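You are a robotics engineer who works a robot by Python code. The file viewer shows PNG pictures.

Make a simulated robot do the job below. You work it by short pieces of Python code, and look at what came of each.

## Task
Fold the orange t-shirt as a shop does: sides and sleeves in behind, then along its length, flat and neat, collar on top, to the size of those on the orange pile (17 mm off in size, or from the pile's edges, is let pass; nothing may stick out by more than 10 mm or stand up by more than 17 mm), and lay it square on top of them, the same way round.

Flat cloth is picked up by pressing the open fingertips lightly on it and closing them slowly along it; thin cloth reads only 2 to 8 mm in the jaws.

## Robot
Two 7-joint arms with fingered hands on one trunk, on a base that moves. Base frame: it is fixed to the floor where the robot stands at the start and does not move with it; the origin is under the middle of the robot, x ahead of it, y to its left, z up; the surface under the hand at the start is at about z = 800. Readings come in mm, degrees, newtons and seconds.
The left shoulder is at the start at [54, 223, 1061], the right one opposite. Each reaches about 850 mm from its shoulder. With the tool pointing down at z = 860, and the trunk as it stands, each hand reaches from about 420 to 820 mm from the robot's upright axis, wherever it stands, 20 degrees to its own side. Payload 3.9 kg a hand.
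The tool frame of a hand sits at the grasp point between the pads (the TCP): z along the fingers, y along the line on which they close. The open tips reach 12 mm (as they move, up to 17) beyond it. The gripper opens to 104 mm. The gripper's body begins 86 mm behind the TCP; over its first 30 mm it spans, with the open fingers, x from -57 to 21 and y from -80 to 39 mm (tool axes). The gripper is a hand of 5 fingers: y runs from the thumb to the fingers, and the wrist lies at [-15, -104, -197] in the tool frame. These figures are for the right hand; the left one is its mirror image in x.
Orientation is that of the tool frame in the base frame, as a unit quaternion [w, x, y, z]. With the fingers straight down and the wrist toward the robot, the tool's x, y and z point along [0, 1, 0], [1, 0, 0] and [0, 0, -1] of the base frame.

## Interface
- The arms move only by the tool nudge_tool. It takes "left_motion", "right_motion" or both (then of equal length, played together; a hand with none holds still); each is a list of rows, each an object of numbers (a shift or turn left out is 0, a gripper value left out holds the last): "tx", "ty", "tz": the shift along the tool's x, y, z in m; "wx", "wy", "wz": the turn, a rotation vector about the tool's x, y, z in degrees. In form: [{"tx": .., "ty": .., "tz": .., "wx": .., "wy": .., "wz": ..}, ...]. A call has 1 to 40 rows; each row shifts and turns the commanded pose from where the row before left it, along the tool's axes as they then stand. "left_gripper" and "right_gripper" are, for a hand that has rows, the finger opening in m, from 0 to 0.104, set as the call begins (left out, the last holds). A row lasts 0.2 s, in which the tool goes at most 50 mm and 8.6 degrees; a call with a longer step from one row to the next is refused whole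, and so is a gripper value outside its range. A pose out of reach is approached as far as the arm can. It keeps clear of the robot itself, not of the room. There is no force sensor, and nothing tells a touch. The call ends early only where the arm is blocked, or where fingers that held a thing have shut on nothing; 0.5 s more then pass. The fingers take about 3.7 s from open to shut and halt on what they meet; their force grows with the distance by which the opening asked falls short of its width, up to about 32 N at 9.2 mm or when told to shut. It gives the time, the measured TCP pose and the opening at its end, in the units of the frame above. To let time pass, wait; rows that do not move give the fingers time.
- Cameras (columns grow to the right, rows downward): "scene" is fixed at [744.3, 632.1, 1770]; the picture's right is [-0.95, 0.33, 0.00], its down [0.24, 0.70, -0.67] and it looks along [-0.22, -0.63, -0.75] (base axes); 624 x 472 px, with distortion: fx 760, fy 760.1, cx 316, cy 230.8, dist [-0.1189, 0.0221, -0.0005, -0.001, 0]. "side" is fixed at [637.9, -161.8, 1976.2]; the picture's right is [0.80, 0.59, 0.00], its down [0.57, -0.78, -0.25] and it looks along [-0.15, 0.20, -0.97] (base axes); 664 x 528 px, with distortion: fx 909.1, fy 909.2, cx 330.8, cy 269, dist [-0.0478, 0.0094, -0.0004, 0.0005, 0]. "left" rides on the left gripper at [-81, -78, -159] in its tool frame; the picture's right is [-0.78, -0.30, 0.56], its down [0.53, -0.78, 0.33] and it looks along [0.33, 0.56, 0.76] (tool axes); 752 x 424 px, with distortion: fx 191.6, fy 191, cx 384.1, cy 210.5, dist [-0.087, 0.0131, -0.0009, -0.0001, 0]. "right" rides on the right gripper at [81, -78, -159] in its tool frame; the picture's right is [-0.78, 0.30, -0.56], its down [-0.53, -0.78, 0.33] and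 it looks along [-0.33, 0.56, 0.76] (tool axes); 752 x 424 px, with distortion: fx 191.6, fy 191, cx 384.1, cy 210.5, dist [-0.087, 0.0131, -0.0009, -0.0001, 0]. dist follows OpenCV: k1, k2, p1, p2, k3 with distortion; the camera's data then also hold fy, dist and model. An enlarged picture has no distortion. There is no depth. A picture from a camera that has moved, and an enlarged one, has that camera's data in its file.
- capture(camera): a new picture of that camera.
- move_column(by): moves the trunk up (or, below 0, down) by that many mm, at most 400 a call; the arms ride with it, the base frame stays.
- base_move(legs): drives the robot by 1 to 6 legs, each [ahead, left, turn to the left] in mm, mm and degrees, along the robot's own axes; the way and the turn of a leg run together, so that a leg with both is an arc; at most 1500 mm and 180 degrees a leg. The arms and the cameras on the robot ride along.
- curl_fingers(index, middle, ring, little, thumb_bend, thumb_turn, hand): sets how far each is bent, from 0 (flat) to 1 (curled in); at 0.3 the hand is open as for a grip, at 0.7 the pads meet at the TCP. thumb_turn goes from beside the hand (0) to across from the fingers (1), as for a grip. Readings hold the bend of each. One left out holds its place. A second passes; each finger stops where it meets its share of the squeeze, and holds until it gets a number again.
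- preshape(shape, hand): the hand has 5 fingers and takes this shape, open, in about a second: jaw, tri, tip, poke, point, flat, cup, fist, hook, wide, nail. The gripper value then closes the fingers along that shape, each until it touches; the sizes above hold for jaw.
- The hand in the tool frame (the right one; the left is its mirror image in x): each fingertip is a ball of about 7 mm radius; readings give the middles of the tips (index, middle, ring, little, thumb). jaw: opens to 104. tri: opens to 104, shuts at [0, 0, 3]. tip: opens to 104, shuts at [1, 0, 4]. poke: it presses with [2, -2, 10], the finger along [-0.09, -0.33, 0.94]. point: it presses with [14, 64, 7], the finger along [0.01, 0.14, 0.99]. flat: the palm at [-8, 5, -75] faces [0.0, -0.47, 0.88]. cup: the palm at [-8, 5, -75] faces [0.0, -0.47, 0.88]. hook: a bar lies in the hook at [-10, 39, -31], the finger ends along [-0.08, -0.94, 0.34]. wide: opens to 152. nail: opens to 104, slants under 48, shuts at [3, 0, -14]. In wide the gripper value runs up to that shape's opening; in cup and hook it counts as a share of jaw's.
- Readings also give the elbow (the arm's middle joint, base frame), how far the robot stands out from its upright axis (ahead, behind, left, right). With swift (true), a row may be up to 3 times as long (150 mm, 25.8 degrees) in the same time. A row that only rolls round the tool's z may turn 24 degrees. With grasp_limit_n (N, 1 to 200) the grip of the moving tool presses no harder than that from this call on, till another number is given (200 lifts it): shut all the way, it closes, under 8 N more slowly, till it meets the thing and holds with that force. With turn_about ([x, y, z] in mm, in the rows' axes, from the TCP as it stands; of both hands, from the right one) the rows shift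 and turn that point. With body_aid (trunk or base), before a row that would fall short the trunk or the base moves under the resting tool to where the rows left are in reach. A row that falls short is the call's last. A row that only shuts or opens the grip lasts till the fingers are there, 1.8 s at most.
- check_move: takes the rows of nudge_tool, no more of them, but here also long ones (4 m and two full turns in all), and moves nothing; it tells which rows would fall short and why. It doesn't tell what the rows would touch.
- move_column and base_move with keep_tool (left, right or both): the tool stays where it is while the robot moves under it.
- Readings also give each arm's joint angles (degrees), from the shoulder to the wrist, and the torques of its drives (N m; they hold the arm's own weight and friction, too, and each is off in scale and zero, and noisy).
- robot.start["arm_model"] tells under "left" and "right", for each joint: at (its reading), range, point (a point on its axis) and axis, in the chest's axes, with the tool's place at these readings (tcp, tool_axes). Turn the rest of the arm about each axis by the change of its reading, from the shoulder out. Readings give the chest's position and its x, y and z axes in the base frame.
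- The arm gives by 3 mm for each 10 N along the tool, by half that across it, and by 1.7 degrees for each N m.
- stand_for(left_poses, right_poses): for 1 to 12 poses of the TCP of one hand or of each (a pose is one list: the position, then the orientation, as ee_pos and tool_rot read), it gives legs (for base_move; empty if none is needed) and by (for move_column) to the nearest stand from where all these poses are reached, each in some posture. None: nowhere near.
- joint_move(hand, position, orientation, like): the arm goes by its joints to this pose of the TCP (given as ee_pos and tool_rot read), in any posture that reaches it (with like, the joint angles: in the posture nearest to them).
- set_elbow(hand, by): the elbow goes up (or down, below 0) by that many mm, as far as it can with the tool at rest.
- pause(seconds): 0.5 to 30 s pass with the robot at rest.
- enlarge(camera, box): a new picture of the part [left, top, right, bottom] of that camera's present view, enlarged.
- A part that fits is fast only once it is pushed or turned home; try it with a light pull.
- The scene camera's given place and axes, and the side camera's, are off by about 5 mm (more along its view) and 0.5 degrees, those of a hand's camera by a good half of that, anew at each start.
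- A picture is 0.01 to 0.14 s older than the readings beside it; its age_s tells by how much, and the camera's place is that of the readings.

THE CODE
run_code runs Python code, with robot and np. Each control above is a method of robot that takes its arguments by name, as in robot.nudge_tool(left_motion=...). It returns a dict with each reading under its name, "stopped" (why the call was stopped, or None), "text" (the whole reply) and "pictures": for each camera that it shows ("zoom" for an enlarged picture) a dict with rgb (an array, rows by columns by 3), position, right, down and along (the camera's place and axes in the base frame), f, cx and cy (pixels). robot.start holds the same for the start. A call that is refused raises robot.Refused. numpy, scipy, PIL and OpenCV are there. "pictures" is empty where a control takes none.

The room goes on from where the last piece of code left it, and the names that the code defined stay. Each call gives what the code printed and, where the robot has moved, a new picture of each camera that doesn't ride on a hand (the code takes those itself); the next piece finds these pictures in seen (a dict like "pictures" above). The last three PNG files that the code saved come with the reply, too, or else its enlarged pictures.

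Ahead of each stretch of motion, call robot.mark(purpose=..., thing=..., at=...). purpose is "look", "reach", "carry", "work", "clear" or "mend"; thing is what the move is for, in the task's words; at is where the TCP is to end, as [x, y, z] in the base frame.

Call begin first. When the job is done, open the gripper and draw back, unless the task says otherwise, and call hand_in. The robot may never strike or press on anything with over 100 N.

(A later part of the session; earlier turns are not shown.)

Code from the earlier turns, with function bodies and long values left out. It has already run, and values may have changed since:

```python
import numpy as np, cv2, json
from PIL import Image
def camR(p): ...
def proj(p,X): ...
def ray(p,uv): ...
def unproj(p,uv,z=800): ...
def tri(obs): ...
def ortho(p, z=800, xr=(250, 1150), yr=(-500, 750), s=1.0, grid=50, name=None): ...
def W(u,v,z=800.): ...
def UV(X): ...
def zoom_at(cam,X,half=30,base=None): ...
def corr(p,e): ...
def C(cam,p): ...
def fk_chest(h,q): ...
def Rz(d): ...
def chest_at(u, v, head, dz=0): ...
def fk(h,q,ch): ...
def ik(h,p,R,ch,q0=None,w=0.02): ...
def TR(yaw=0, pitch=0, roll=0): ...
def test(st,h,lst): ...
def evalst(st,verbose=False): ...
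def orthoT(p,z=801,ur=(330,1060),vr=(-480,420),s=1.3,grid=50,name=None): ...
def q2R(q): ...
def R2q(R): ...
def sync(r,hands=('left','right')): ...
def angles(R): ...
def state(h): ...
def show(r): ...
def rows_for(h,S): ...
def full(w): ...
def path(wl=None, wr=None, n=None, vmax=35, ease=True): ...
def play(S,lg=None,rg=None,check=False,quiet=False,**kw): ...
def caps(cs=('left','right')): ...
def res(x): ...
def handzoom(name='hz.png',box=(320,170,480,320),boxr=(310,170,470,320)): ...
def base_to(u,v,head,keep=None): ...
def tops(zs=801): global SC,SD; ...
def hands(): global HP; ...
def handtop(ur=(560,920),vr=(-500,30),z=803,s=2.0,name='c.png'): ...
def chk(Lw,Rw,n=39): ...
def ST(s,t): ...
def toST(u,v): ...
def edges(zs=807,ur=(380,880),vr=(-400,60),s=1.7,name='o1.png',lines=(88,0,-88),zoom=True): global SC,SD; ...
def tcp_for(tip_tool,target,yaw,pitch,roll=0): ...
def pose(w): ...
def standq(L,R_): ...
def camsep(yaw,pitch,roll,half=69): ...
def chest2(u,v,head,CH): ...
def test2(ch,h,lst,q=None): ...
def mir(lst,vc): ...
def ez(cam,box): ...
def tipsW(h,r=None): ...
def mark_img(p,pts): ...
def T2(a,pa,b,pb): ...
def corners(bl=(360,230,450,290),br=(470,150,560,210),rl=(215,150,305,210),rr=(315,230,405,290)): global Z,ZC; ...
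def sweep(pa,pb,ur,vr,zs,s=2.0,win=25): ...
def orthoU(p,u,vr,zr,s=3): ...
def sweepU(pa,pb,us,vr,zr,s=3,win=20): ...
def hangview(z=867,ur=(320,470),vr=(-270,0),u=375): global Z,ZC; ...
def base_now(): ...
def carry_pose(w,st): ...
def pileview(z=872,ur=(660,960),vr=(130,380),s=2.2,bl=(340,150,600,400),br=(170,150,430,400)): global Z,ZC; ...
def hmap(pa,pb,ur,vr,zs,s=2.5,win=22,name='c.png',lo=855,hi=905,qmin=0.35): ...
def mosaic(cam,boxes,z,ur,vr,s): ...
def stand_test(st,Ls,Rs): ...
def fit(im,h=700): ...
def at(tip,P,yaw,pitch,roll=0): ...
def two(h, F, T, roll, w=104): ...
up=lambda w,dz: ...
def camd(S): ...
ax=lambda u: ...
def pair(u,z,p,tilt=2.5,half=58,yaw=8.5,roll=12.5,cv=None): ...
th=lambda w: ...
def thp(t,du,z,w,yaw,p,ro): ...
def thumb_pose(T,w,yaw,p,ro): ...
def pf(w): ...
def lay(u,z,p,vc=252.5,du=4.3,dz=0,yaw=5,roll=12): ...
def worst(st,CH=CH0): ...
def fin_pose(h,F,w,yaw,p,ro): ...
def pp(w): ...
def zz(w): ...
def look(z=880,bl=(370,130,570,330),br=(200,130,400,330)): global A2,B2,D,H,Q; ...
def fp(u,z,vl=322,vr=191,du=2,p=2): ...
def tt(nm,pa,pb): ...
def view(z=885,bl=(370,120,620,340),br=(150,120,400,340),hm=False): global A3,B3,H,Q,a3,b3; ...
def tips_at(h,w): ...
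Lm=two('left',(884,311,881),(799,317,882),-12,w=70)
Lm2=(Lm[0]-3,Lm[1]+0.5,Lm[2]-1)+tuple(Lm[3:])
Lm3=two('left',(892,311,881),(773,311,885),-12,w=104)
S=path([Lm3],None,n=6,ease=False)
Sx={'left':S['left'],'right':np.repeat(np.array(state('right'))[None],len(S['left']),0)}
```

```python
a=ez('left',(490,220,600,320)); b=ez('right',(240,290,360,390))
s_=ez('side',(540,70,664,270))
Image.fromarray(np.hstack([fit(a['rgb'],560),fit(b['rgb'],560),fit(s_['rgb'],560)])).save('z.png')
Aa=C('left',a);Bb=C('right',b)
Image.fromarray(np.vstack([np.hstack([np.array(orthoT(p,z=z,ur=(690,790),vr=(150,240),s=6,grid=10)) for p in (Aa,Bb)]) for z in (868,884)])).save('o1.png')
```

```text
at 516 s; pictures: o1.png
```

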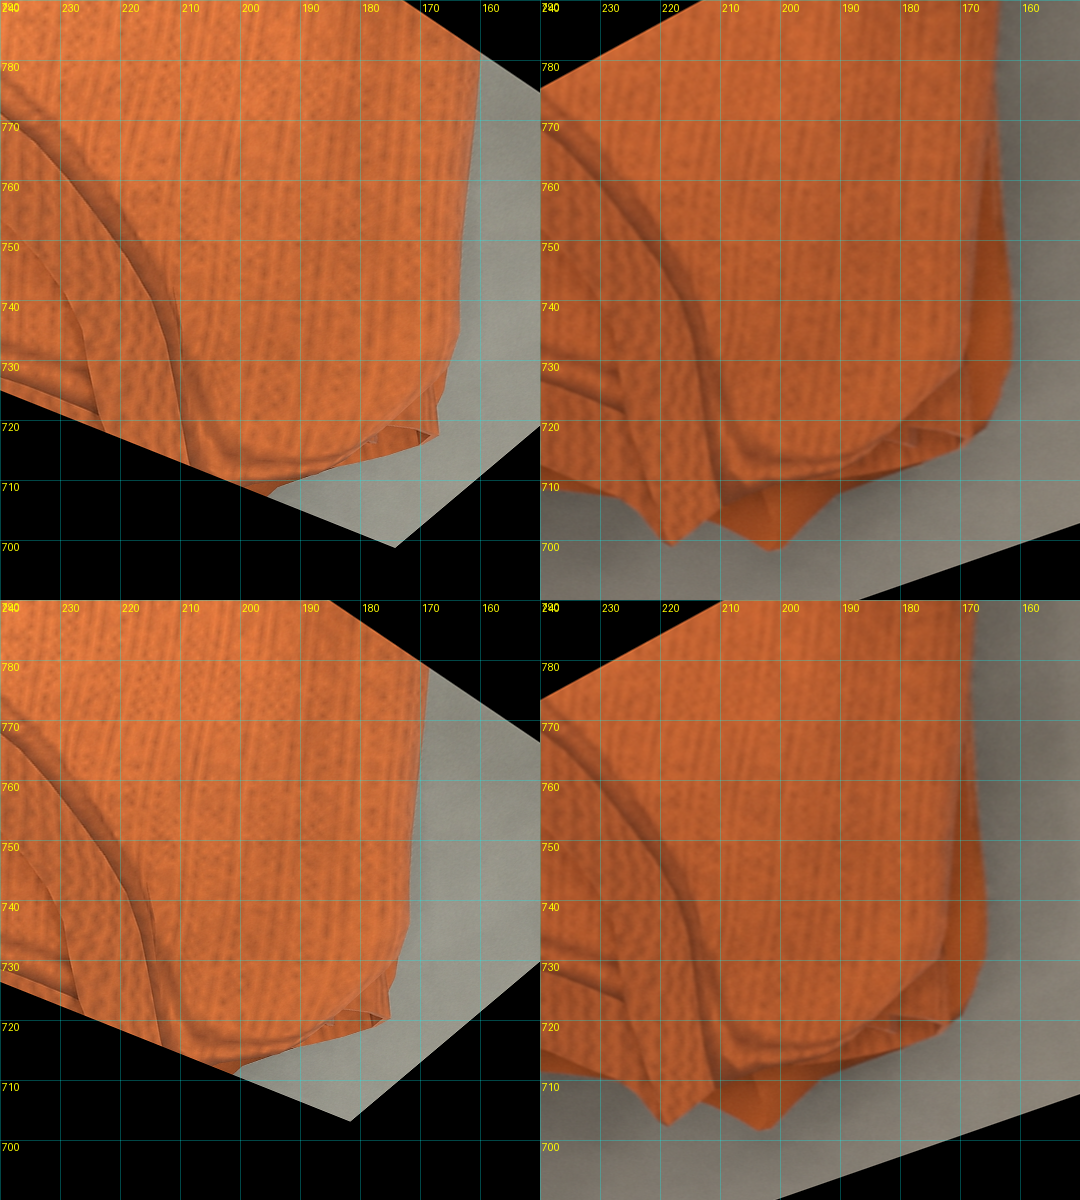

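```python
La=two('left',(892,311,882),(773,311,881),-12,w=104)
Ra=two('right',(864,187,884),(745,189,879),15,w=104)
Lb=two('left',(892,311,882),(773,302,881),-12,w=104)
Rb=two('right',(863,186,884),(744,178,879),15,w=104)
print(state('right'),La,Ra,Lb,Rb)
Lw=[Lm3,La]; Rw=[up(Ra,26),Ra]
S=path(Lw,Rw,vmax=10); print(camd(S))
S2={'left':np.array([La,Lb]),'right':np.array([Ra,Rb])}; print(camd(S2))
chk(Lw+[Lb],Rw+[Rb])
```

```text
[838.4 194.1 947.3   7.7   1.2  12. ] (831.7, 306.3, 885.8, -5.0, 2.3, -12) (803.6, 192.4, 886.0, 4.0, 4.5, 15) (832.2, 301.8, 885.8, -0.7, 2.3, -12) (802.4, 186.4, 886.0, 8.8, 4.5, 15)
[69. 67. 66. 65. 65. 65. 63. 60. 57. 56. 56.]
[56. 62.]
every row is in reach
at 519 s; pictures: scene, side
```

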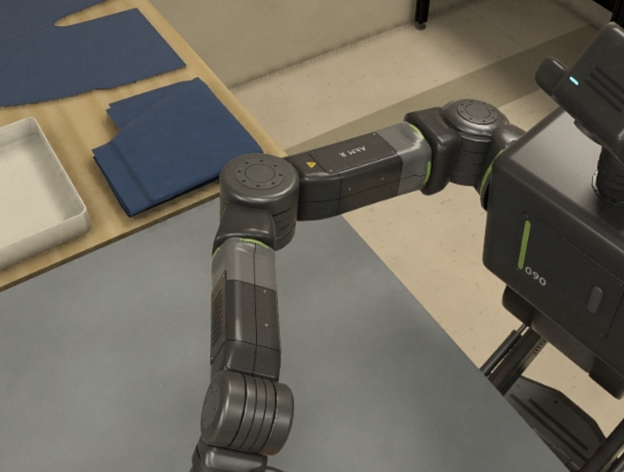

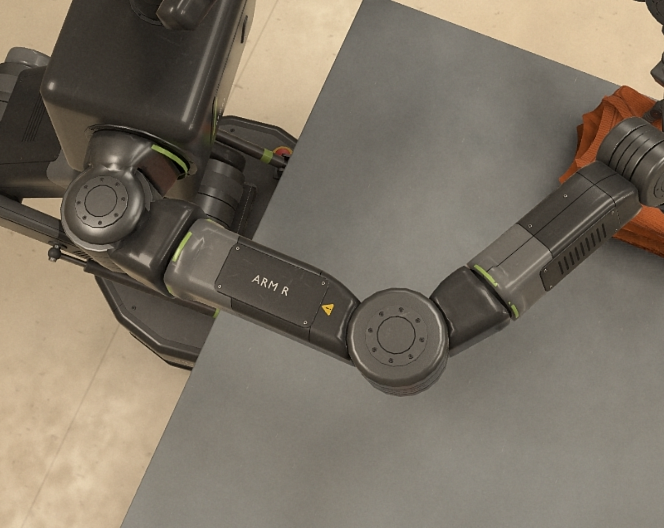

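```python
robot.mark(purpose='work',thing='collar end of the orange t-shirt (square it up)',at=[float(x) for x in (W(*Rb[:3]))])
r=play(S,rg=104)
view(z=878,bl=(370,120,620,380),br=(150,120,400,380),hm=False)
```

```text
t 522.6 stopped None
left uv [832.1 304.2 886.4] ang [ -5.    2.4 -12.1] dcmd [ 0.4 -2.1  0.6] w 95.0
   q [ 77.8  23.5 -47.4  72.3  54.  -72.8  25.1] tq [17.15, -0.53, 5.23, 4.43, -0.18, 0.75, 0.13] elb [462.6 479.  963. ]
   tips [[-5.7, 58.4, 2.4], [10.5, 58.5, 4.0], [28.3, 59.7, 0.1], [43.4, 56.0, -19.4], [-0.1, -59.7, 1.3]] bend [0.3, 0.3, 0.3, 0.31, 0.35, 0.97]
right uv [803.4 191.7 886.2] ang [ 4.2  4.3 15.1] dcmd [-0.2 -0.7  0.2] w 97.4
   q [ 101.1   19.8  -92.    84.6 -124.9   63.3  -97.4] tq [11.0, -0.28, 6.58, -0.33, -0.74, -0.41, -0.09] elb [ 578.3 -166.4 1071. ]
   tips [[5.8, 53.8, 4.1], [-10.9, 58.8, 4.3], [-28.0, 59.5, 0.3], [-44.4, 57.9, -19.5], [0.8, -59.7, 2.0]] bend [0.32, 0.3, 0.3, 0.3, 0.34, 0.97]
at 524 s; pictures: scene, side, z.png, o1.png
```

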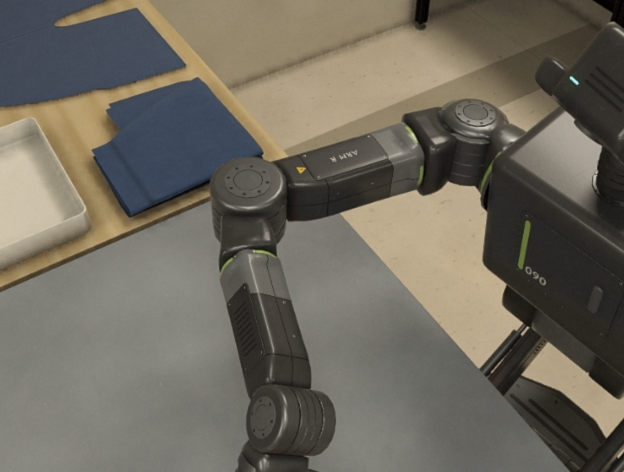

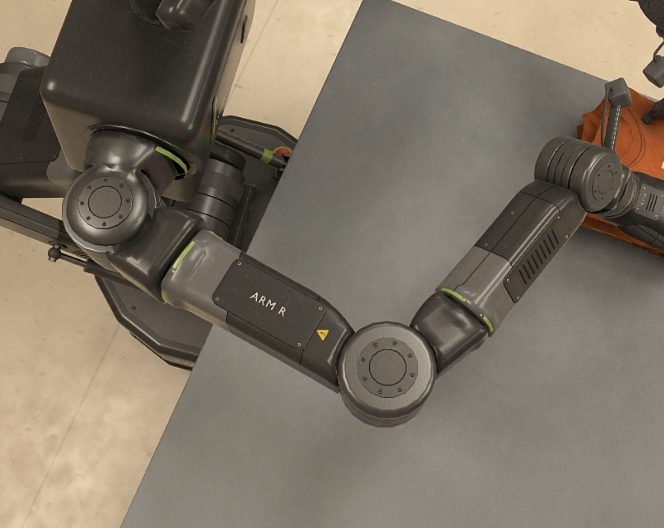

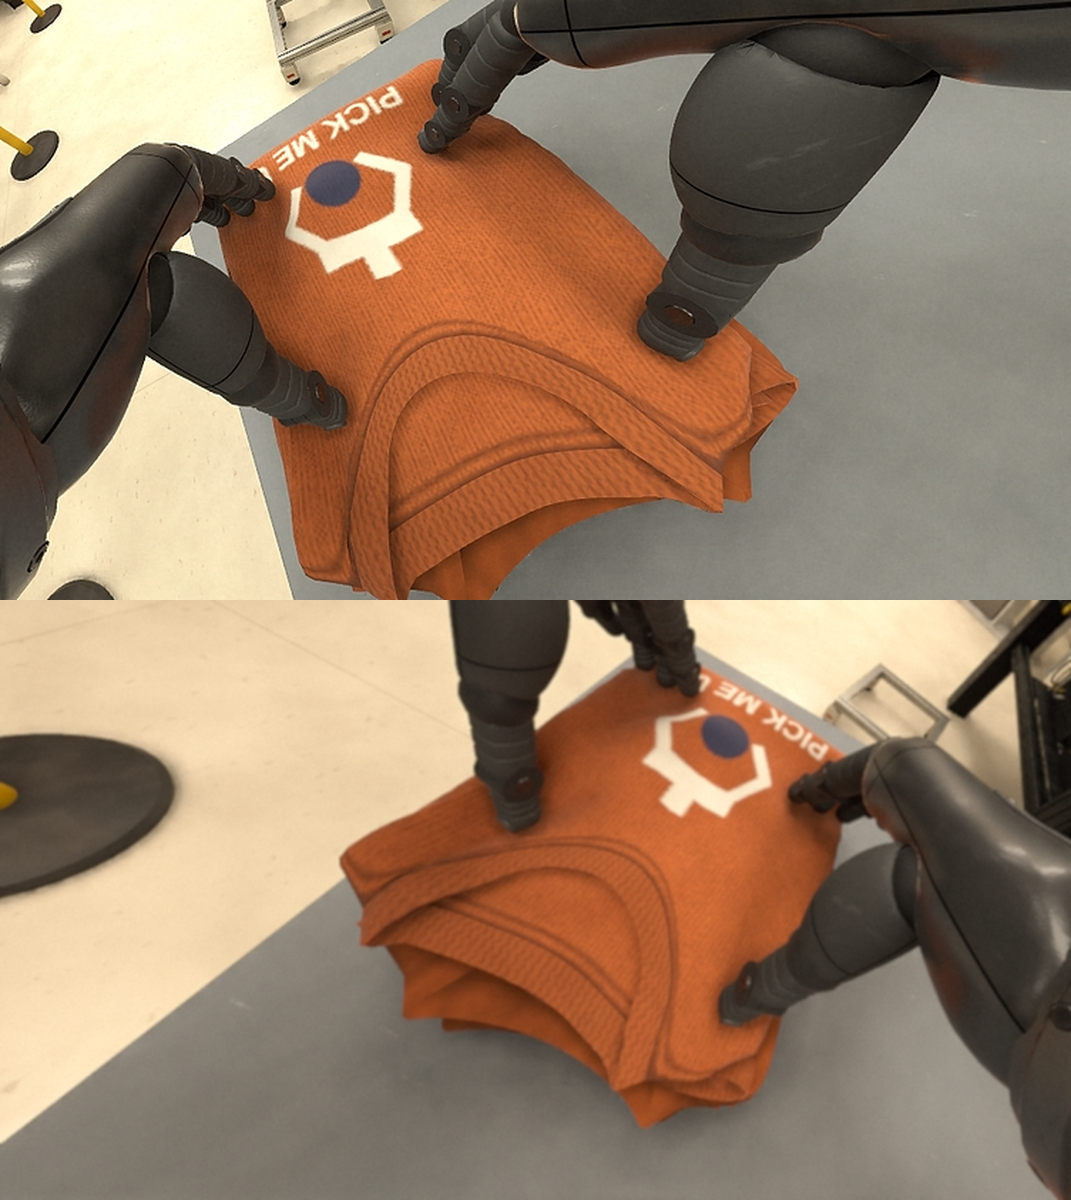

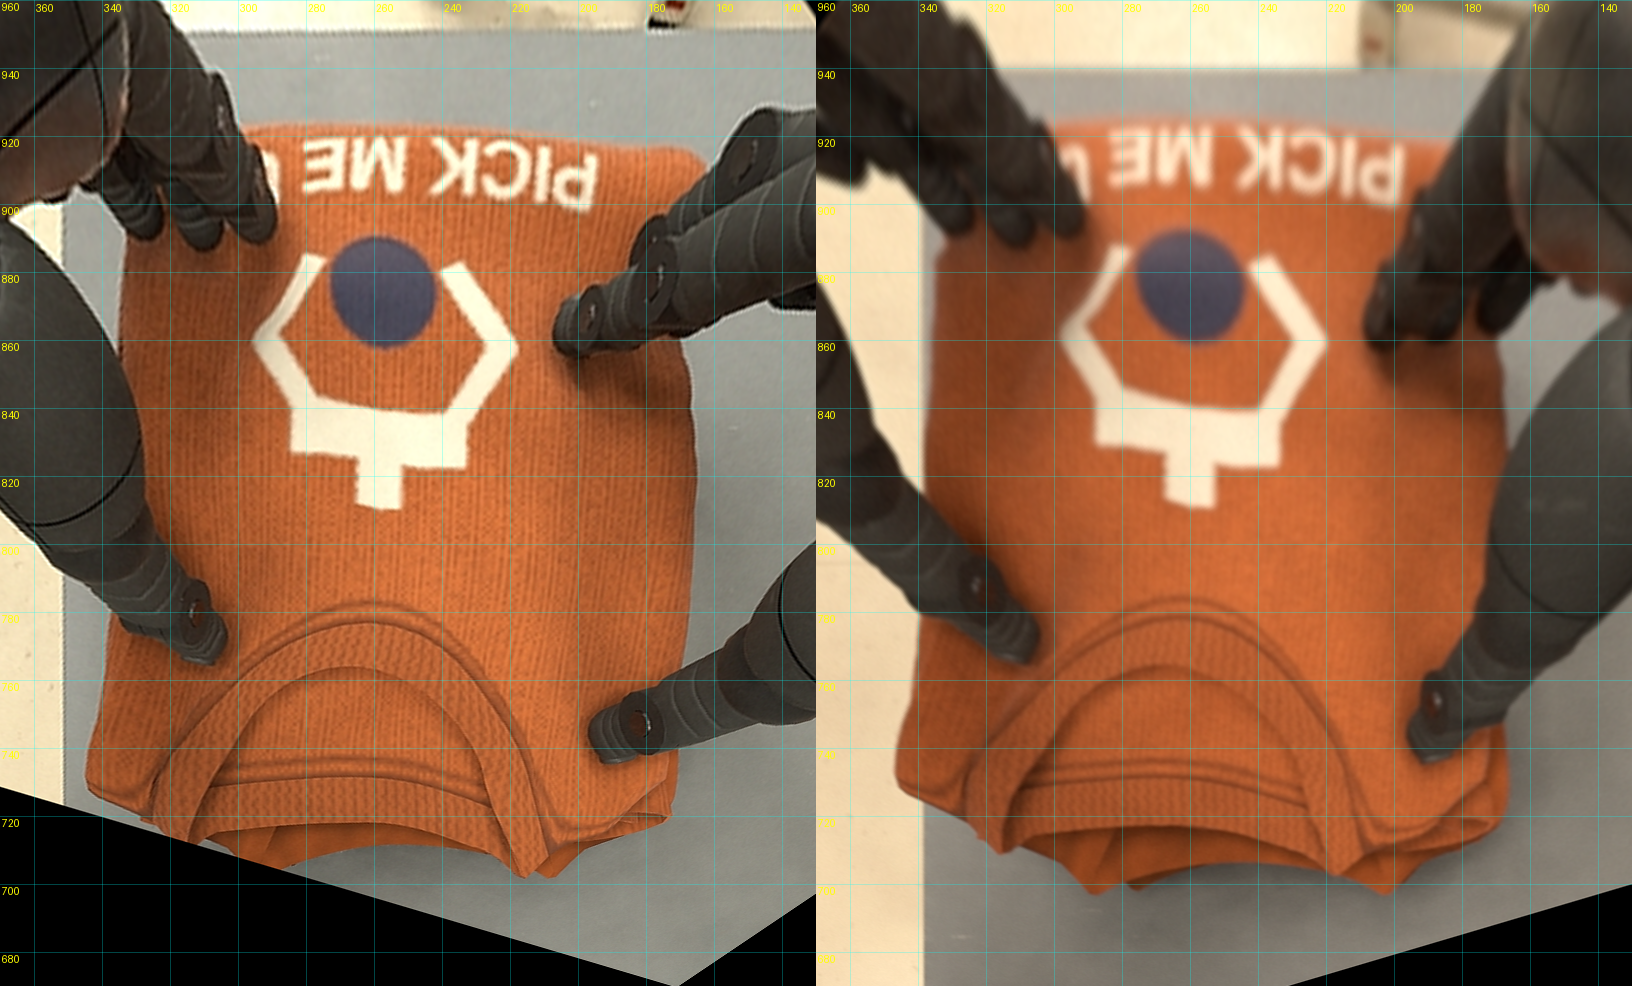

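```python
Lb=two('left',(892,311,882),(772,301,880),-12,w=104)
Rb=two('right',(862,186,884),(742,178,878),15,w=104)
S=path([Lb],[Rb],n=6,ease=False); print(camd(S))
r=play(S)
view(z=878,bl=(370,120,620,380),br=(150,120,400,380),hm=False)
```

```text
[57. 58. 59. 60. 61. 63.]
t 528.0 stopped None
left uv [832.4 298.9 885.7] ang [ -0.5   2.7 -12. ] dcmd [ 0.2 -2.4  0.4] w 96.7
   q [ 77.3  23.1 -48.1  74.5  49.8 -73.6  31.9] tq [17.03, -0.78, 5.03, 4.33, -0.12, 0.78, 0.11] elb [463.1 476.8 960. ]
   tips [[-5.7, 58.4, 2.4], [10.5, 58.5, 4.0], [28.3, 59.7, 0.1], [43.4, 56.0, -19.4], [0.0, -58.6, 2.2]] bend [0.3, 0.3, 0.3, 0.31, 0.34, 0.97]
right uv [801.6 186.4 886.1] ang [ 8.8  5.  15.3] dcmd [ 0.2 -0.   0.6] w 94.4
   q [ 100.7   22.2  -91.8   86.  -123.6   59.8 -102.3] tq [10.73, 0.34, 6.57, -0.38, -0.71, -0.37, -0.2] elb [ 576.3 -179.3 1069. ]
   tips [[6.3, 54.6, 4.1], [-10.9, 58.8, 4.3], [-28.0, 59.5, 0.3], [-44.4, 57.9, -19.5], [1.6, -54.7, 1.8]] bend [0.32, 0.3, 0.3, 0.3, 0.37, 0.97]
at 529 s; pictures: scene, side, z.png, o1.png
```

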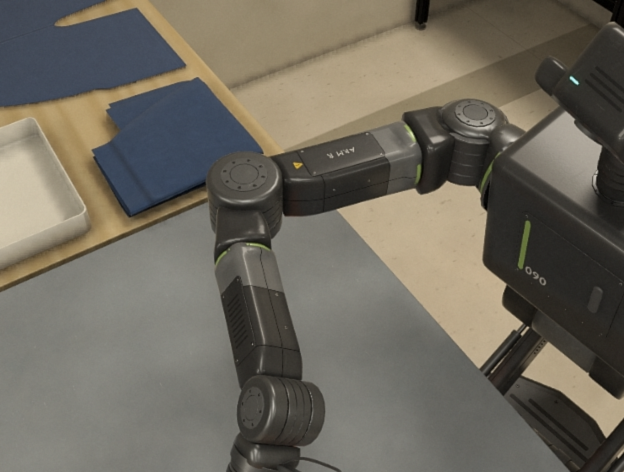

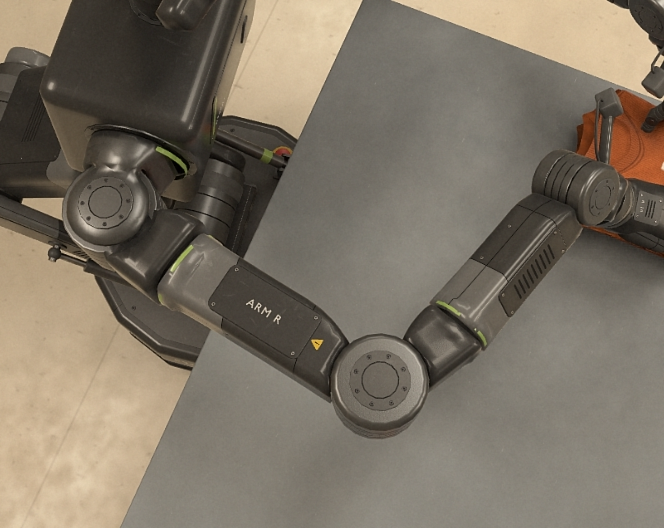

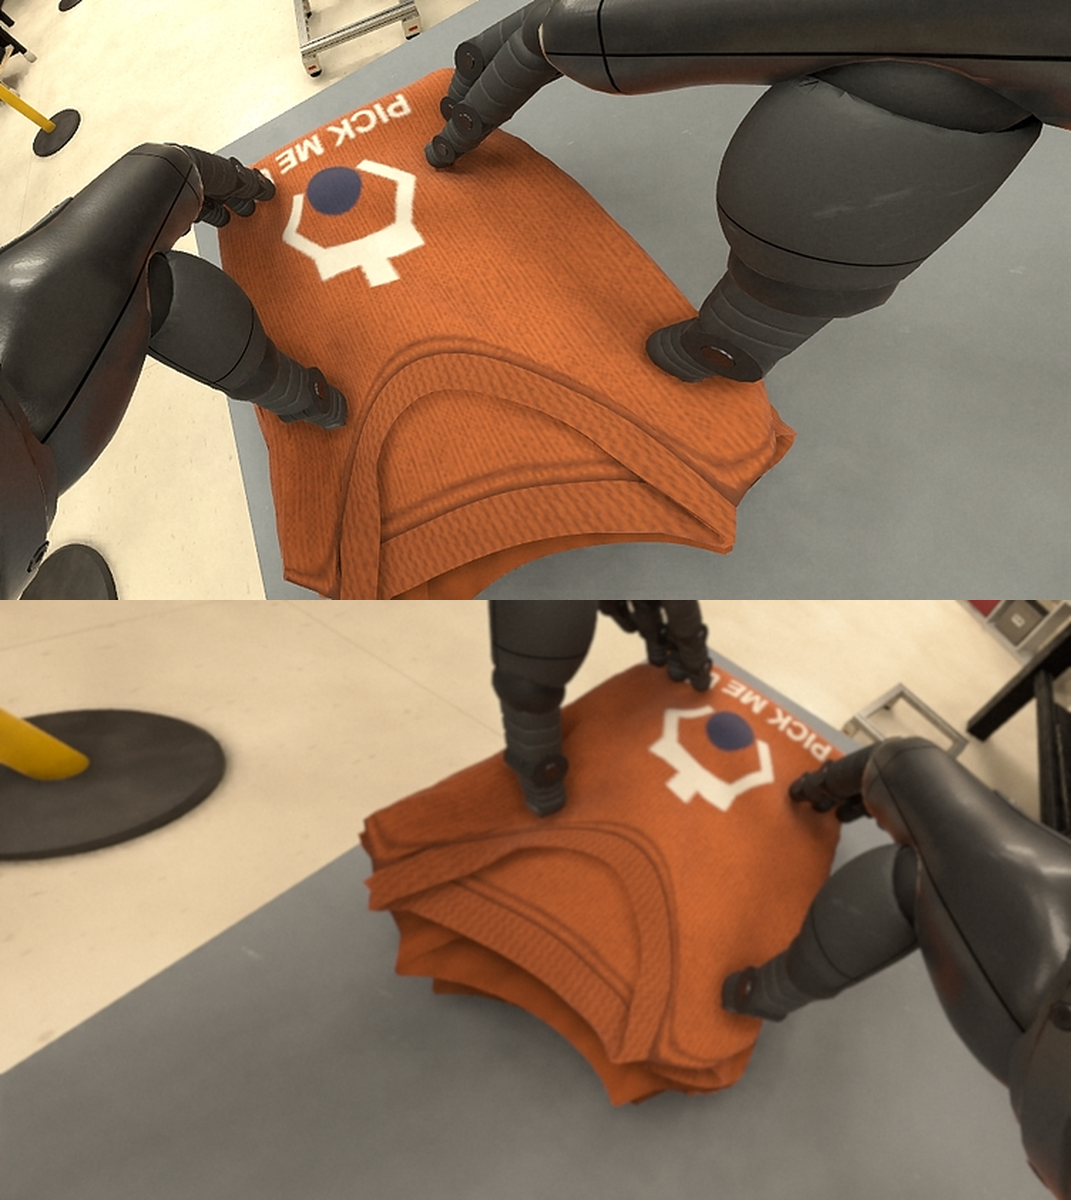

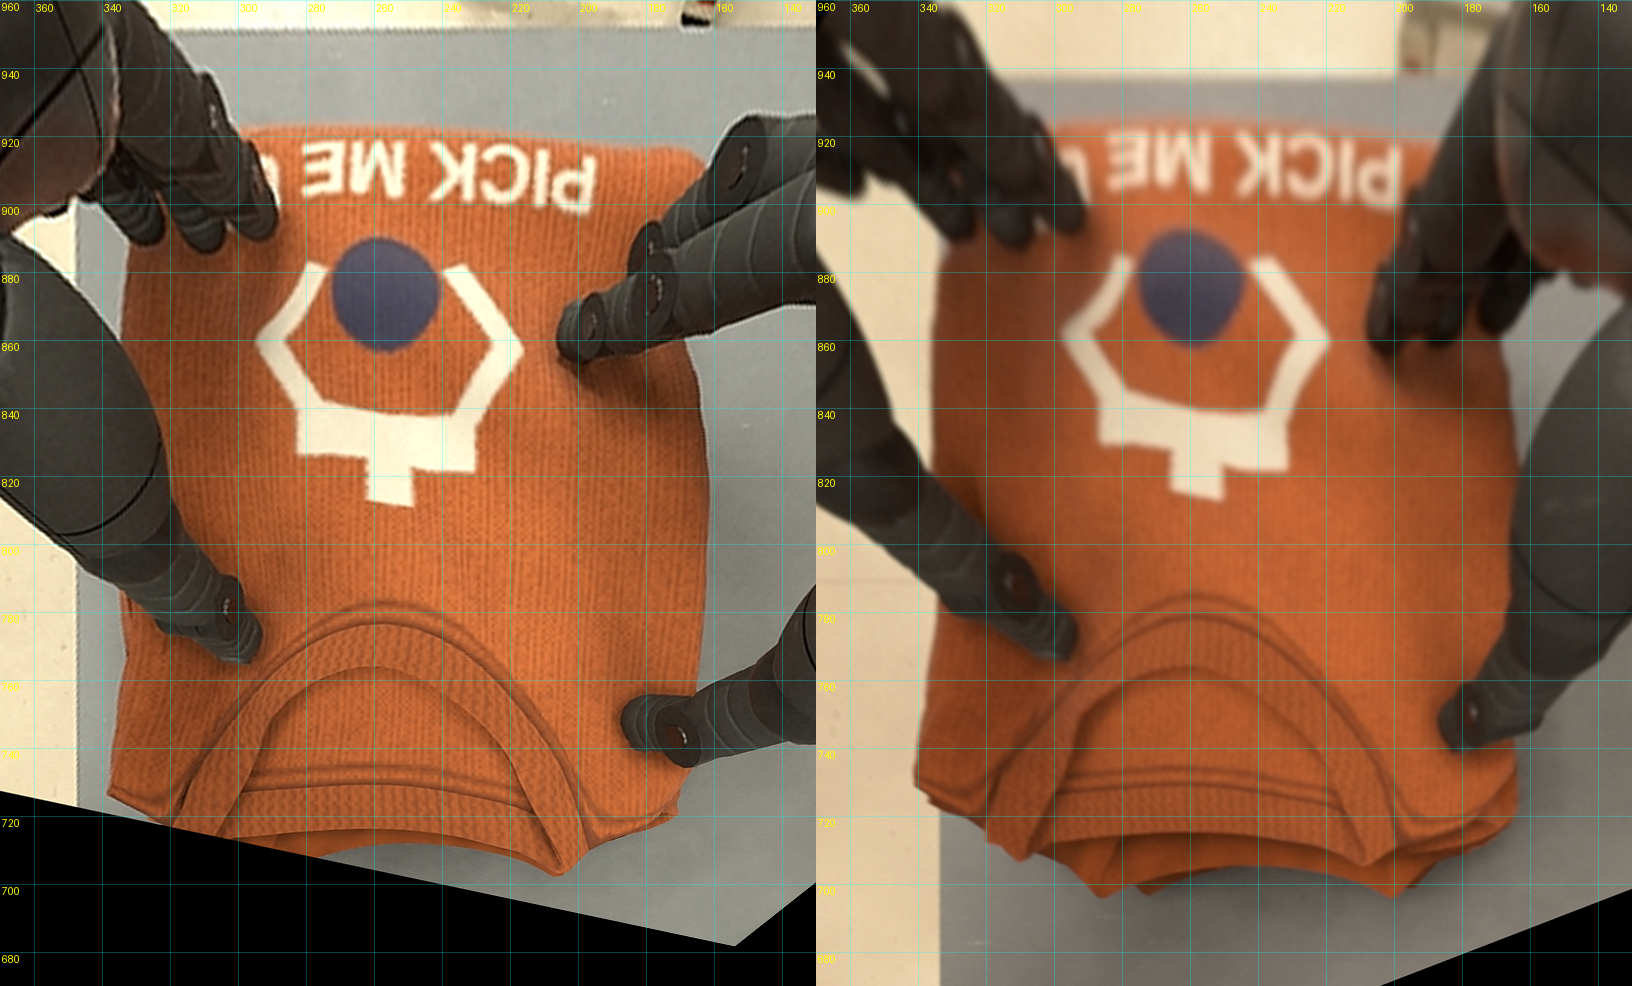

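```python
Lc=two('left',(880,322,950),(761,322,955),-15); Rc=two('right',(872,180,950),(753,180,955),15)
Lw=[up(Lb,16),up(Lb,34),Lc]; Rw=[up(Rb,16),up(Rb,34),Rc]
S=path(Lw,Rw,vmax=10); print(camd(S))
robot.mark(purpose='clear',thing='orange t-shirt',at=[float(x) for x in (W(*Rc[:3]))])
r=play(S)
view(z=884,bl=(370,120,620,380),br=(150,120,400,380),hm=True)
```

```text
[63. 63. 63. 63. 63. 62. 62. 64. 68. 71. 73.]
t 532.6 stopped None
left uv [819.9 315.  957.2] ang [ -4.7  -0.3 -15.1] dcmd [-0.  -2.5  0.1] w 102.0
   q [ 84.4  23.5 -43.3  70.4  59.3 -82.1  24.6] tq [18.32, -0.01, 5.39, 3.97, 0.03, 0.75, 0.09] elb [472.3 480.9 998. ]
   tips [[-5.7, 58.4, 2.4], [10.5, 58.5, 4.0], [28.3, 59.7, 0.1], [43.4, 56.0, -19.4], [0.0, -58.6, 2.2]] bend [0.3, 0.3, 0.3, 0.31, 0.3, 0.97]
right uv [812.1 184.6 956.7] ang [ 5.   0.  15.1] dcmd [ 0.2  0.1 -0.4] w 102.3
   q [ 107.4   18.6  -87.6   77.3 -111.4   68.2 -108.8] tq [11.76, -0.06, 6.59, -0.56, -0.81, -0.58, 0.0] elb [ 576.7 -159.9 1108. ]
   tips [[6.7, 56.1, 4.0], [-10.9, 58.8, 4.3], [-28.0, 59.5, 0.3], [-44.4, 57.9, -19.5], [-0.5, -58.8, 2.1]] bend [0.31, 0.3, 0.3, 0.3, 0.3, 0.97]
at 533 s; pictures: scene, side, z.png, c.png, o1.png
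```

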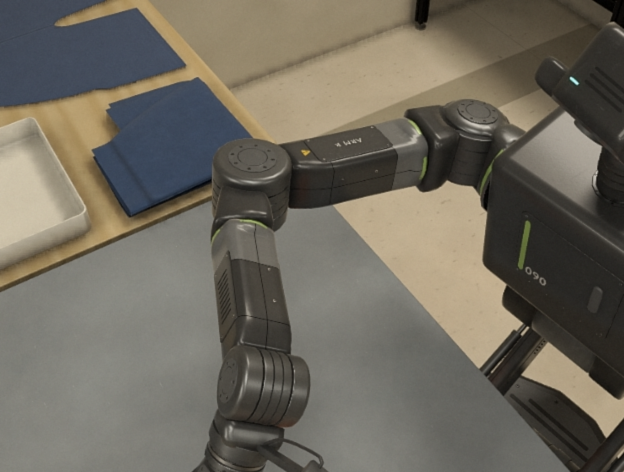

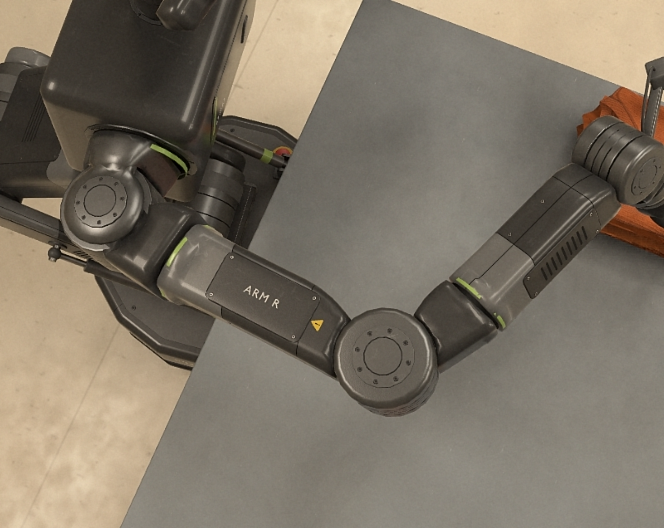

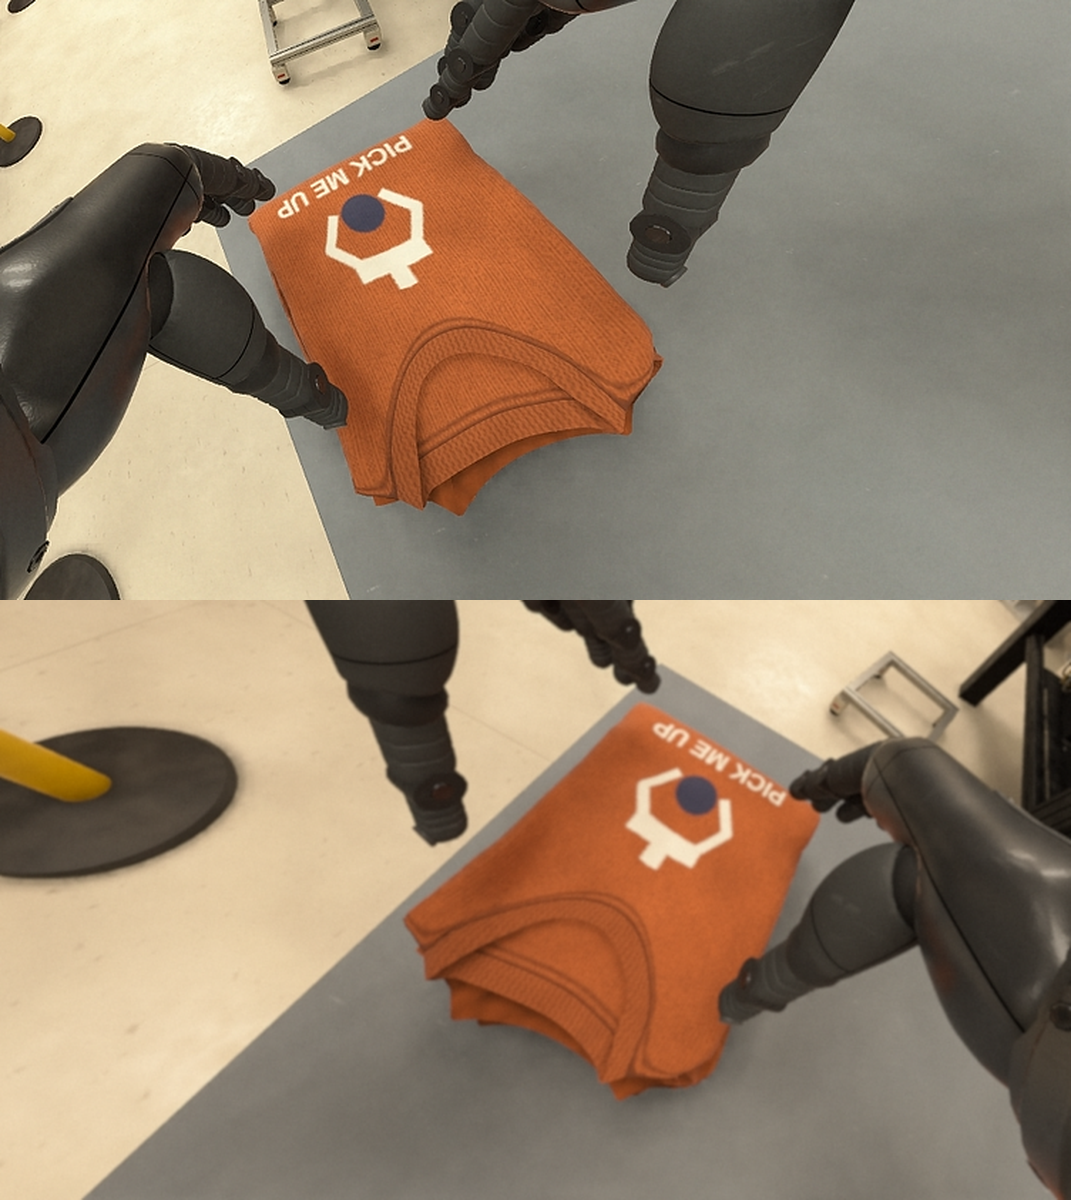

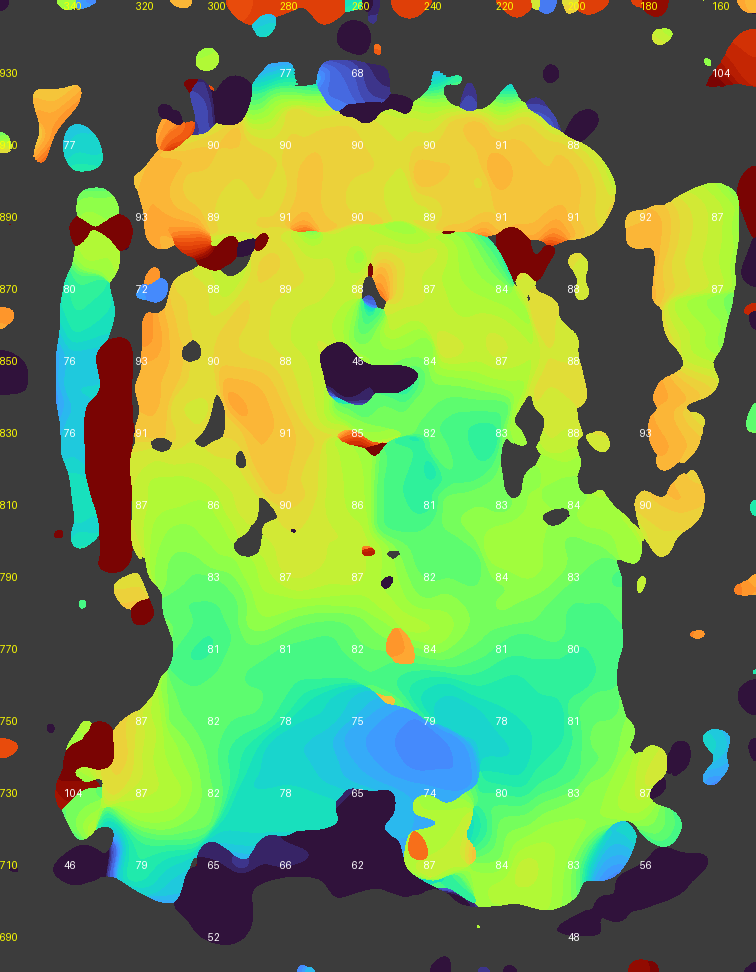

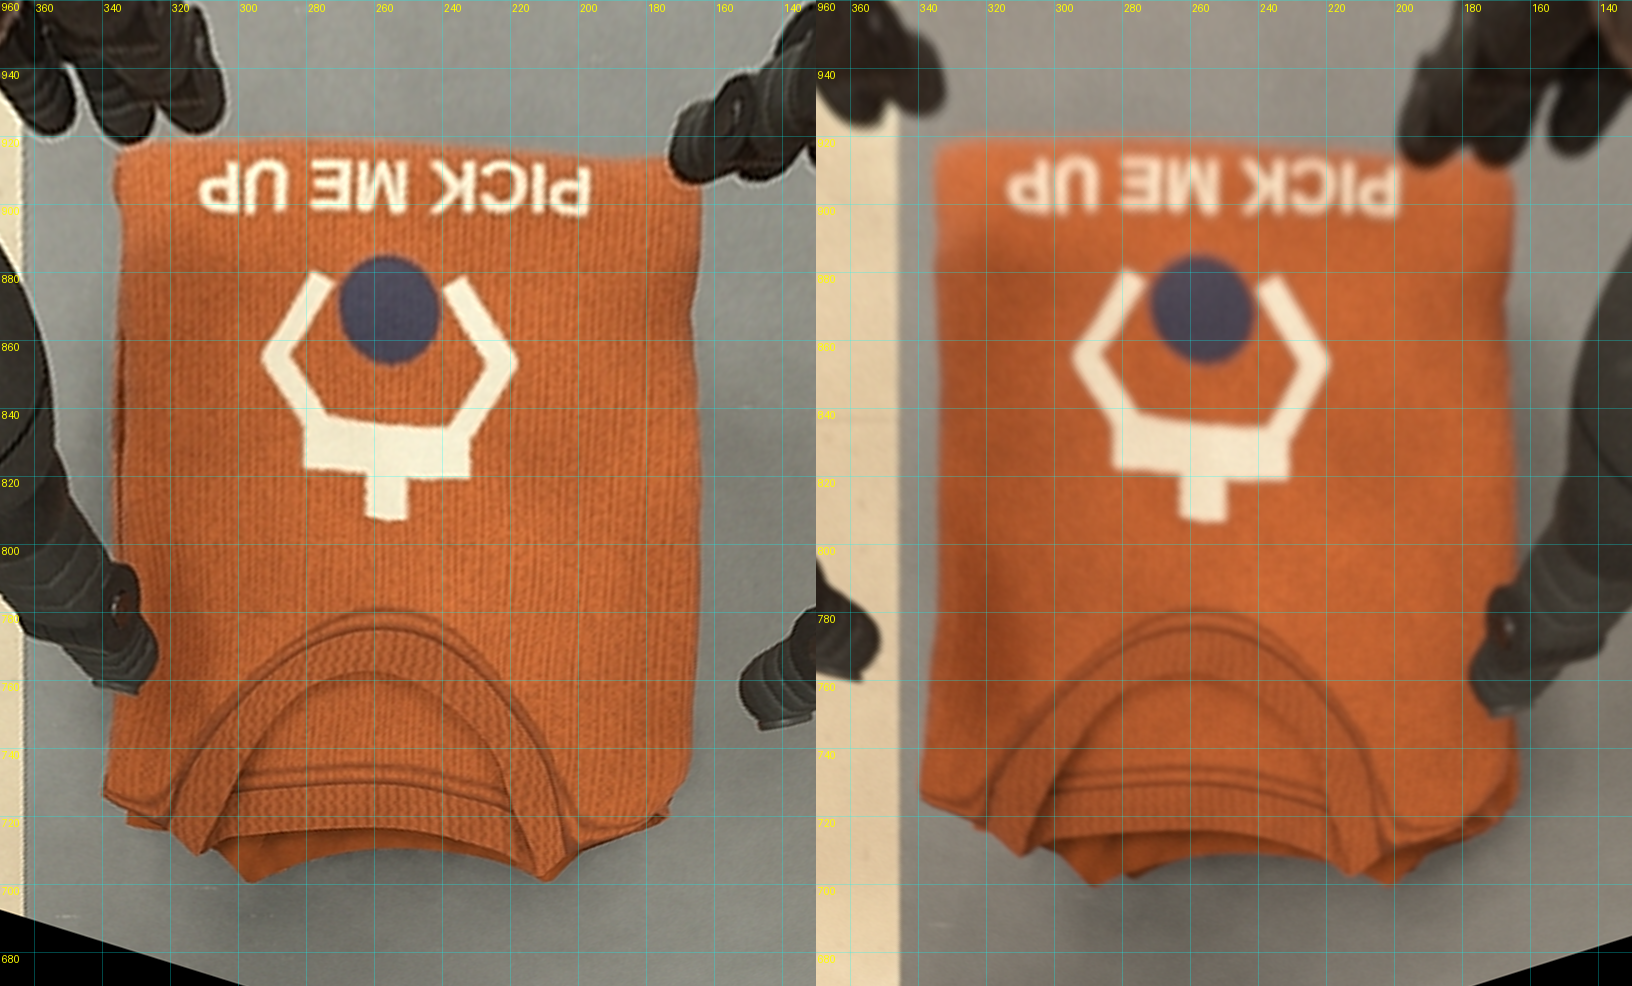

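```python
Le=(660,385,1010,-5,15,-15); Re=(640,70,1010,12,15,15)
Lw=[(770,335,990,-5,5,-15),Le]; Rw=[(760,150,990,7,5,15),Re]
S=path(Lw,Rw,vmax=28); print(camd(S))
chk(Lw,Rw)
```

```text
[ 76.  87. 105. 128. 153. 179. 206. 234. 258. 273. 278.]
every row is in reach
at 533 s; pictures: scene, side
```

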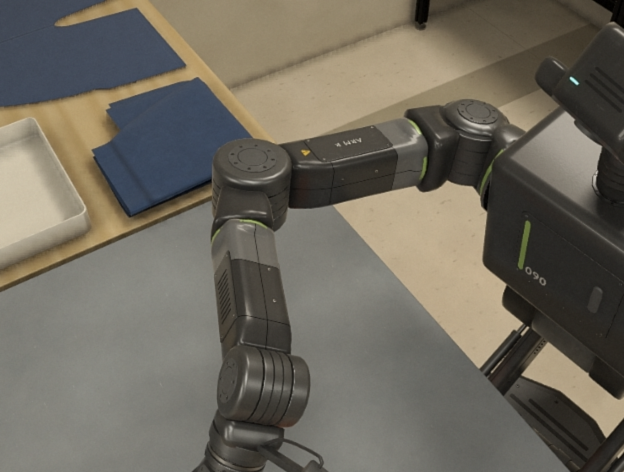

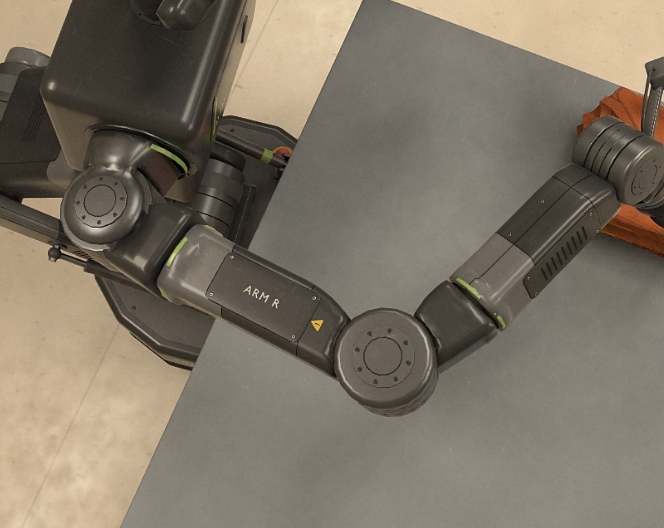

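```python
robot.mark(purpose='clear',thing='orange t-shirt',at=[float(x) for x in (W(*Re[:3]))])
r=play(S)
hands()
s_=ez('side',(520,60,664,280))
Image.fromarray(fit(s_['rgb'],900)).save('s.png')
```

```text
t 535.3 stopped None
left uv [ 659.9  382.3 1010. ] ang [ -5.1  15.1 -14.9] dcmd [-0.1 -2.7  0. ] w 102.0
   q [ 67.2  53.6 -26.6 116.3  68.7 -79.7  35.9] tq [11.42, 2.91, 5.5, 1.65, -0.32, 0.94, 0.13] elb [334.7 603.5 969. ]
   tips [[-5.7, 58.4, 2.4], [10.5, 58.5, 4.0], [28.3, 59.7, 0.1], [43.4, 56.0, -19.4], [0.0, -58.6, 2.2]] bend [0.3, 0.3, 0.3, 0.31, 0.3, 0.97]
right uv [ 640.2   69.5 1009.9] ang [12.  15.2 15. ] dcmd [ 0.2 -0.5 -0.1] w 102.3
   q [ 115.    50.5  -83.8  133.3 -119.7   74.5  -92. ] tq [7.09, -1.23, 5.96, -2.65, -0.97, -0.38, -0.11] elb [ 500.6 -326.9 1124. ]
   tips [[5.7, 55.5, 3.5], [-10.9, 58.8, 4.3], [-28.0, 59.5, 0.3], [-44.4, 57.9, -19.5], [-0.5, -58.8, 2.1]] bend [0.31, 0.3, 0.3, 0.3, 0.3, 0.97]
at 535 s; pictures: scene, side, h.png, s.png
```

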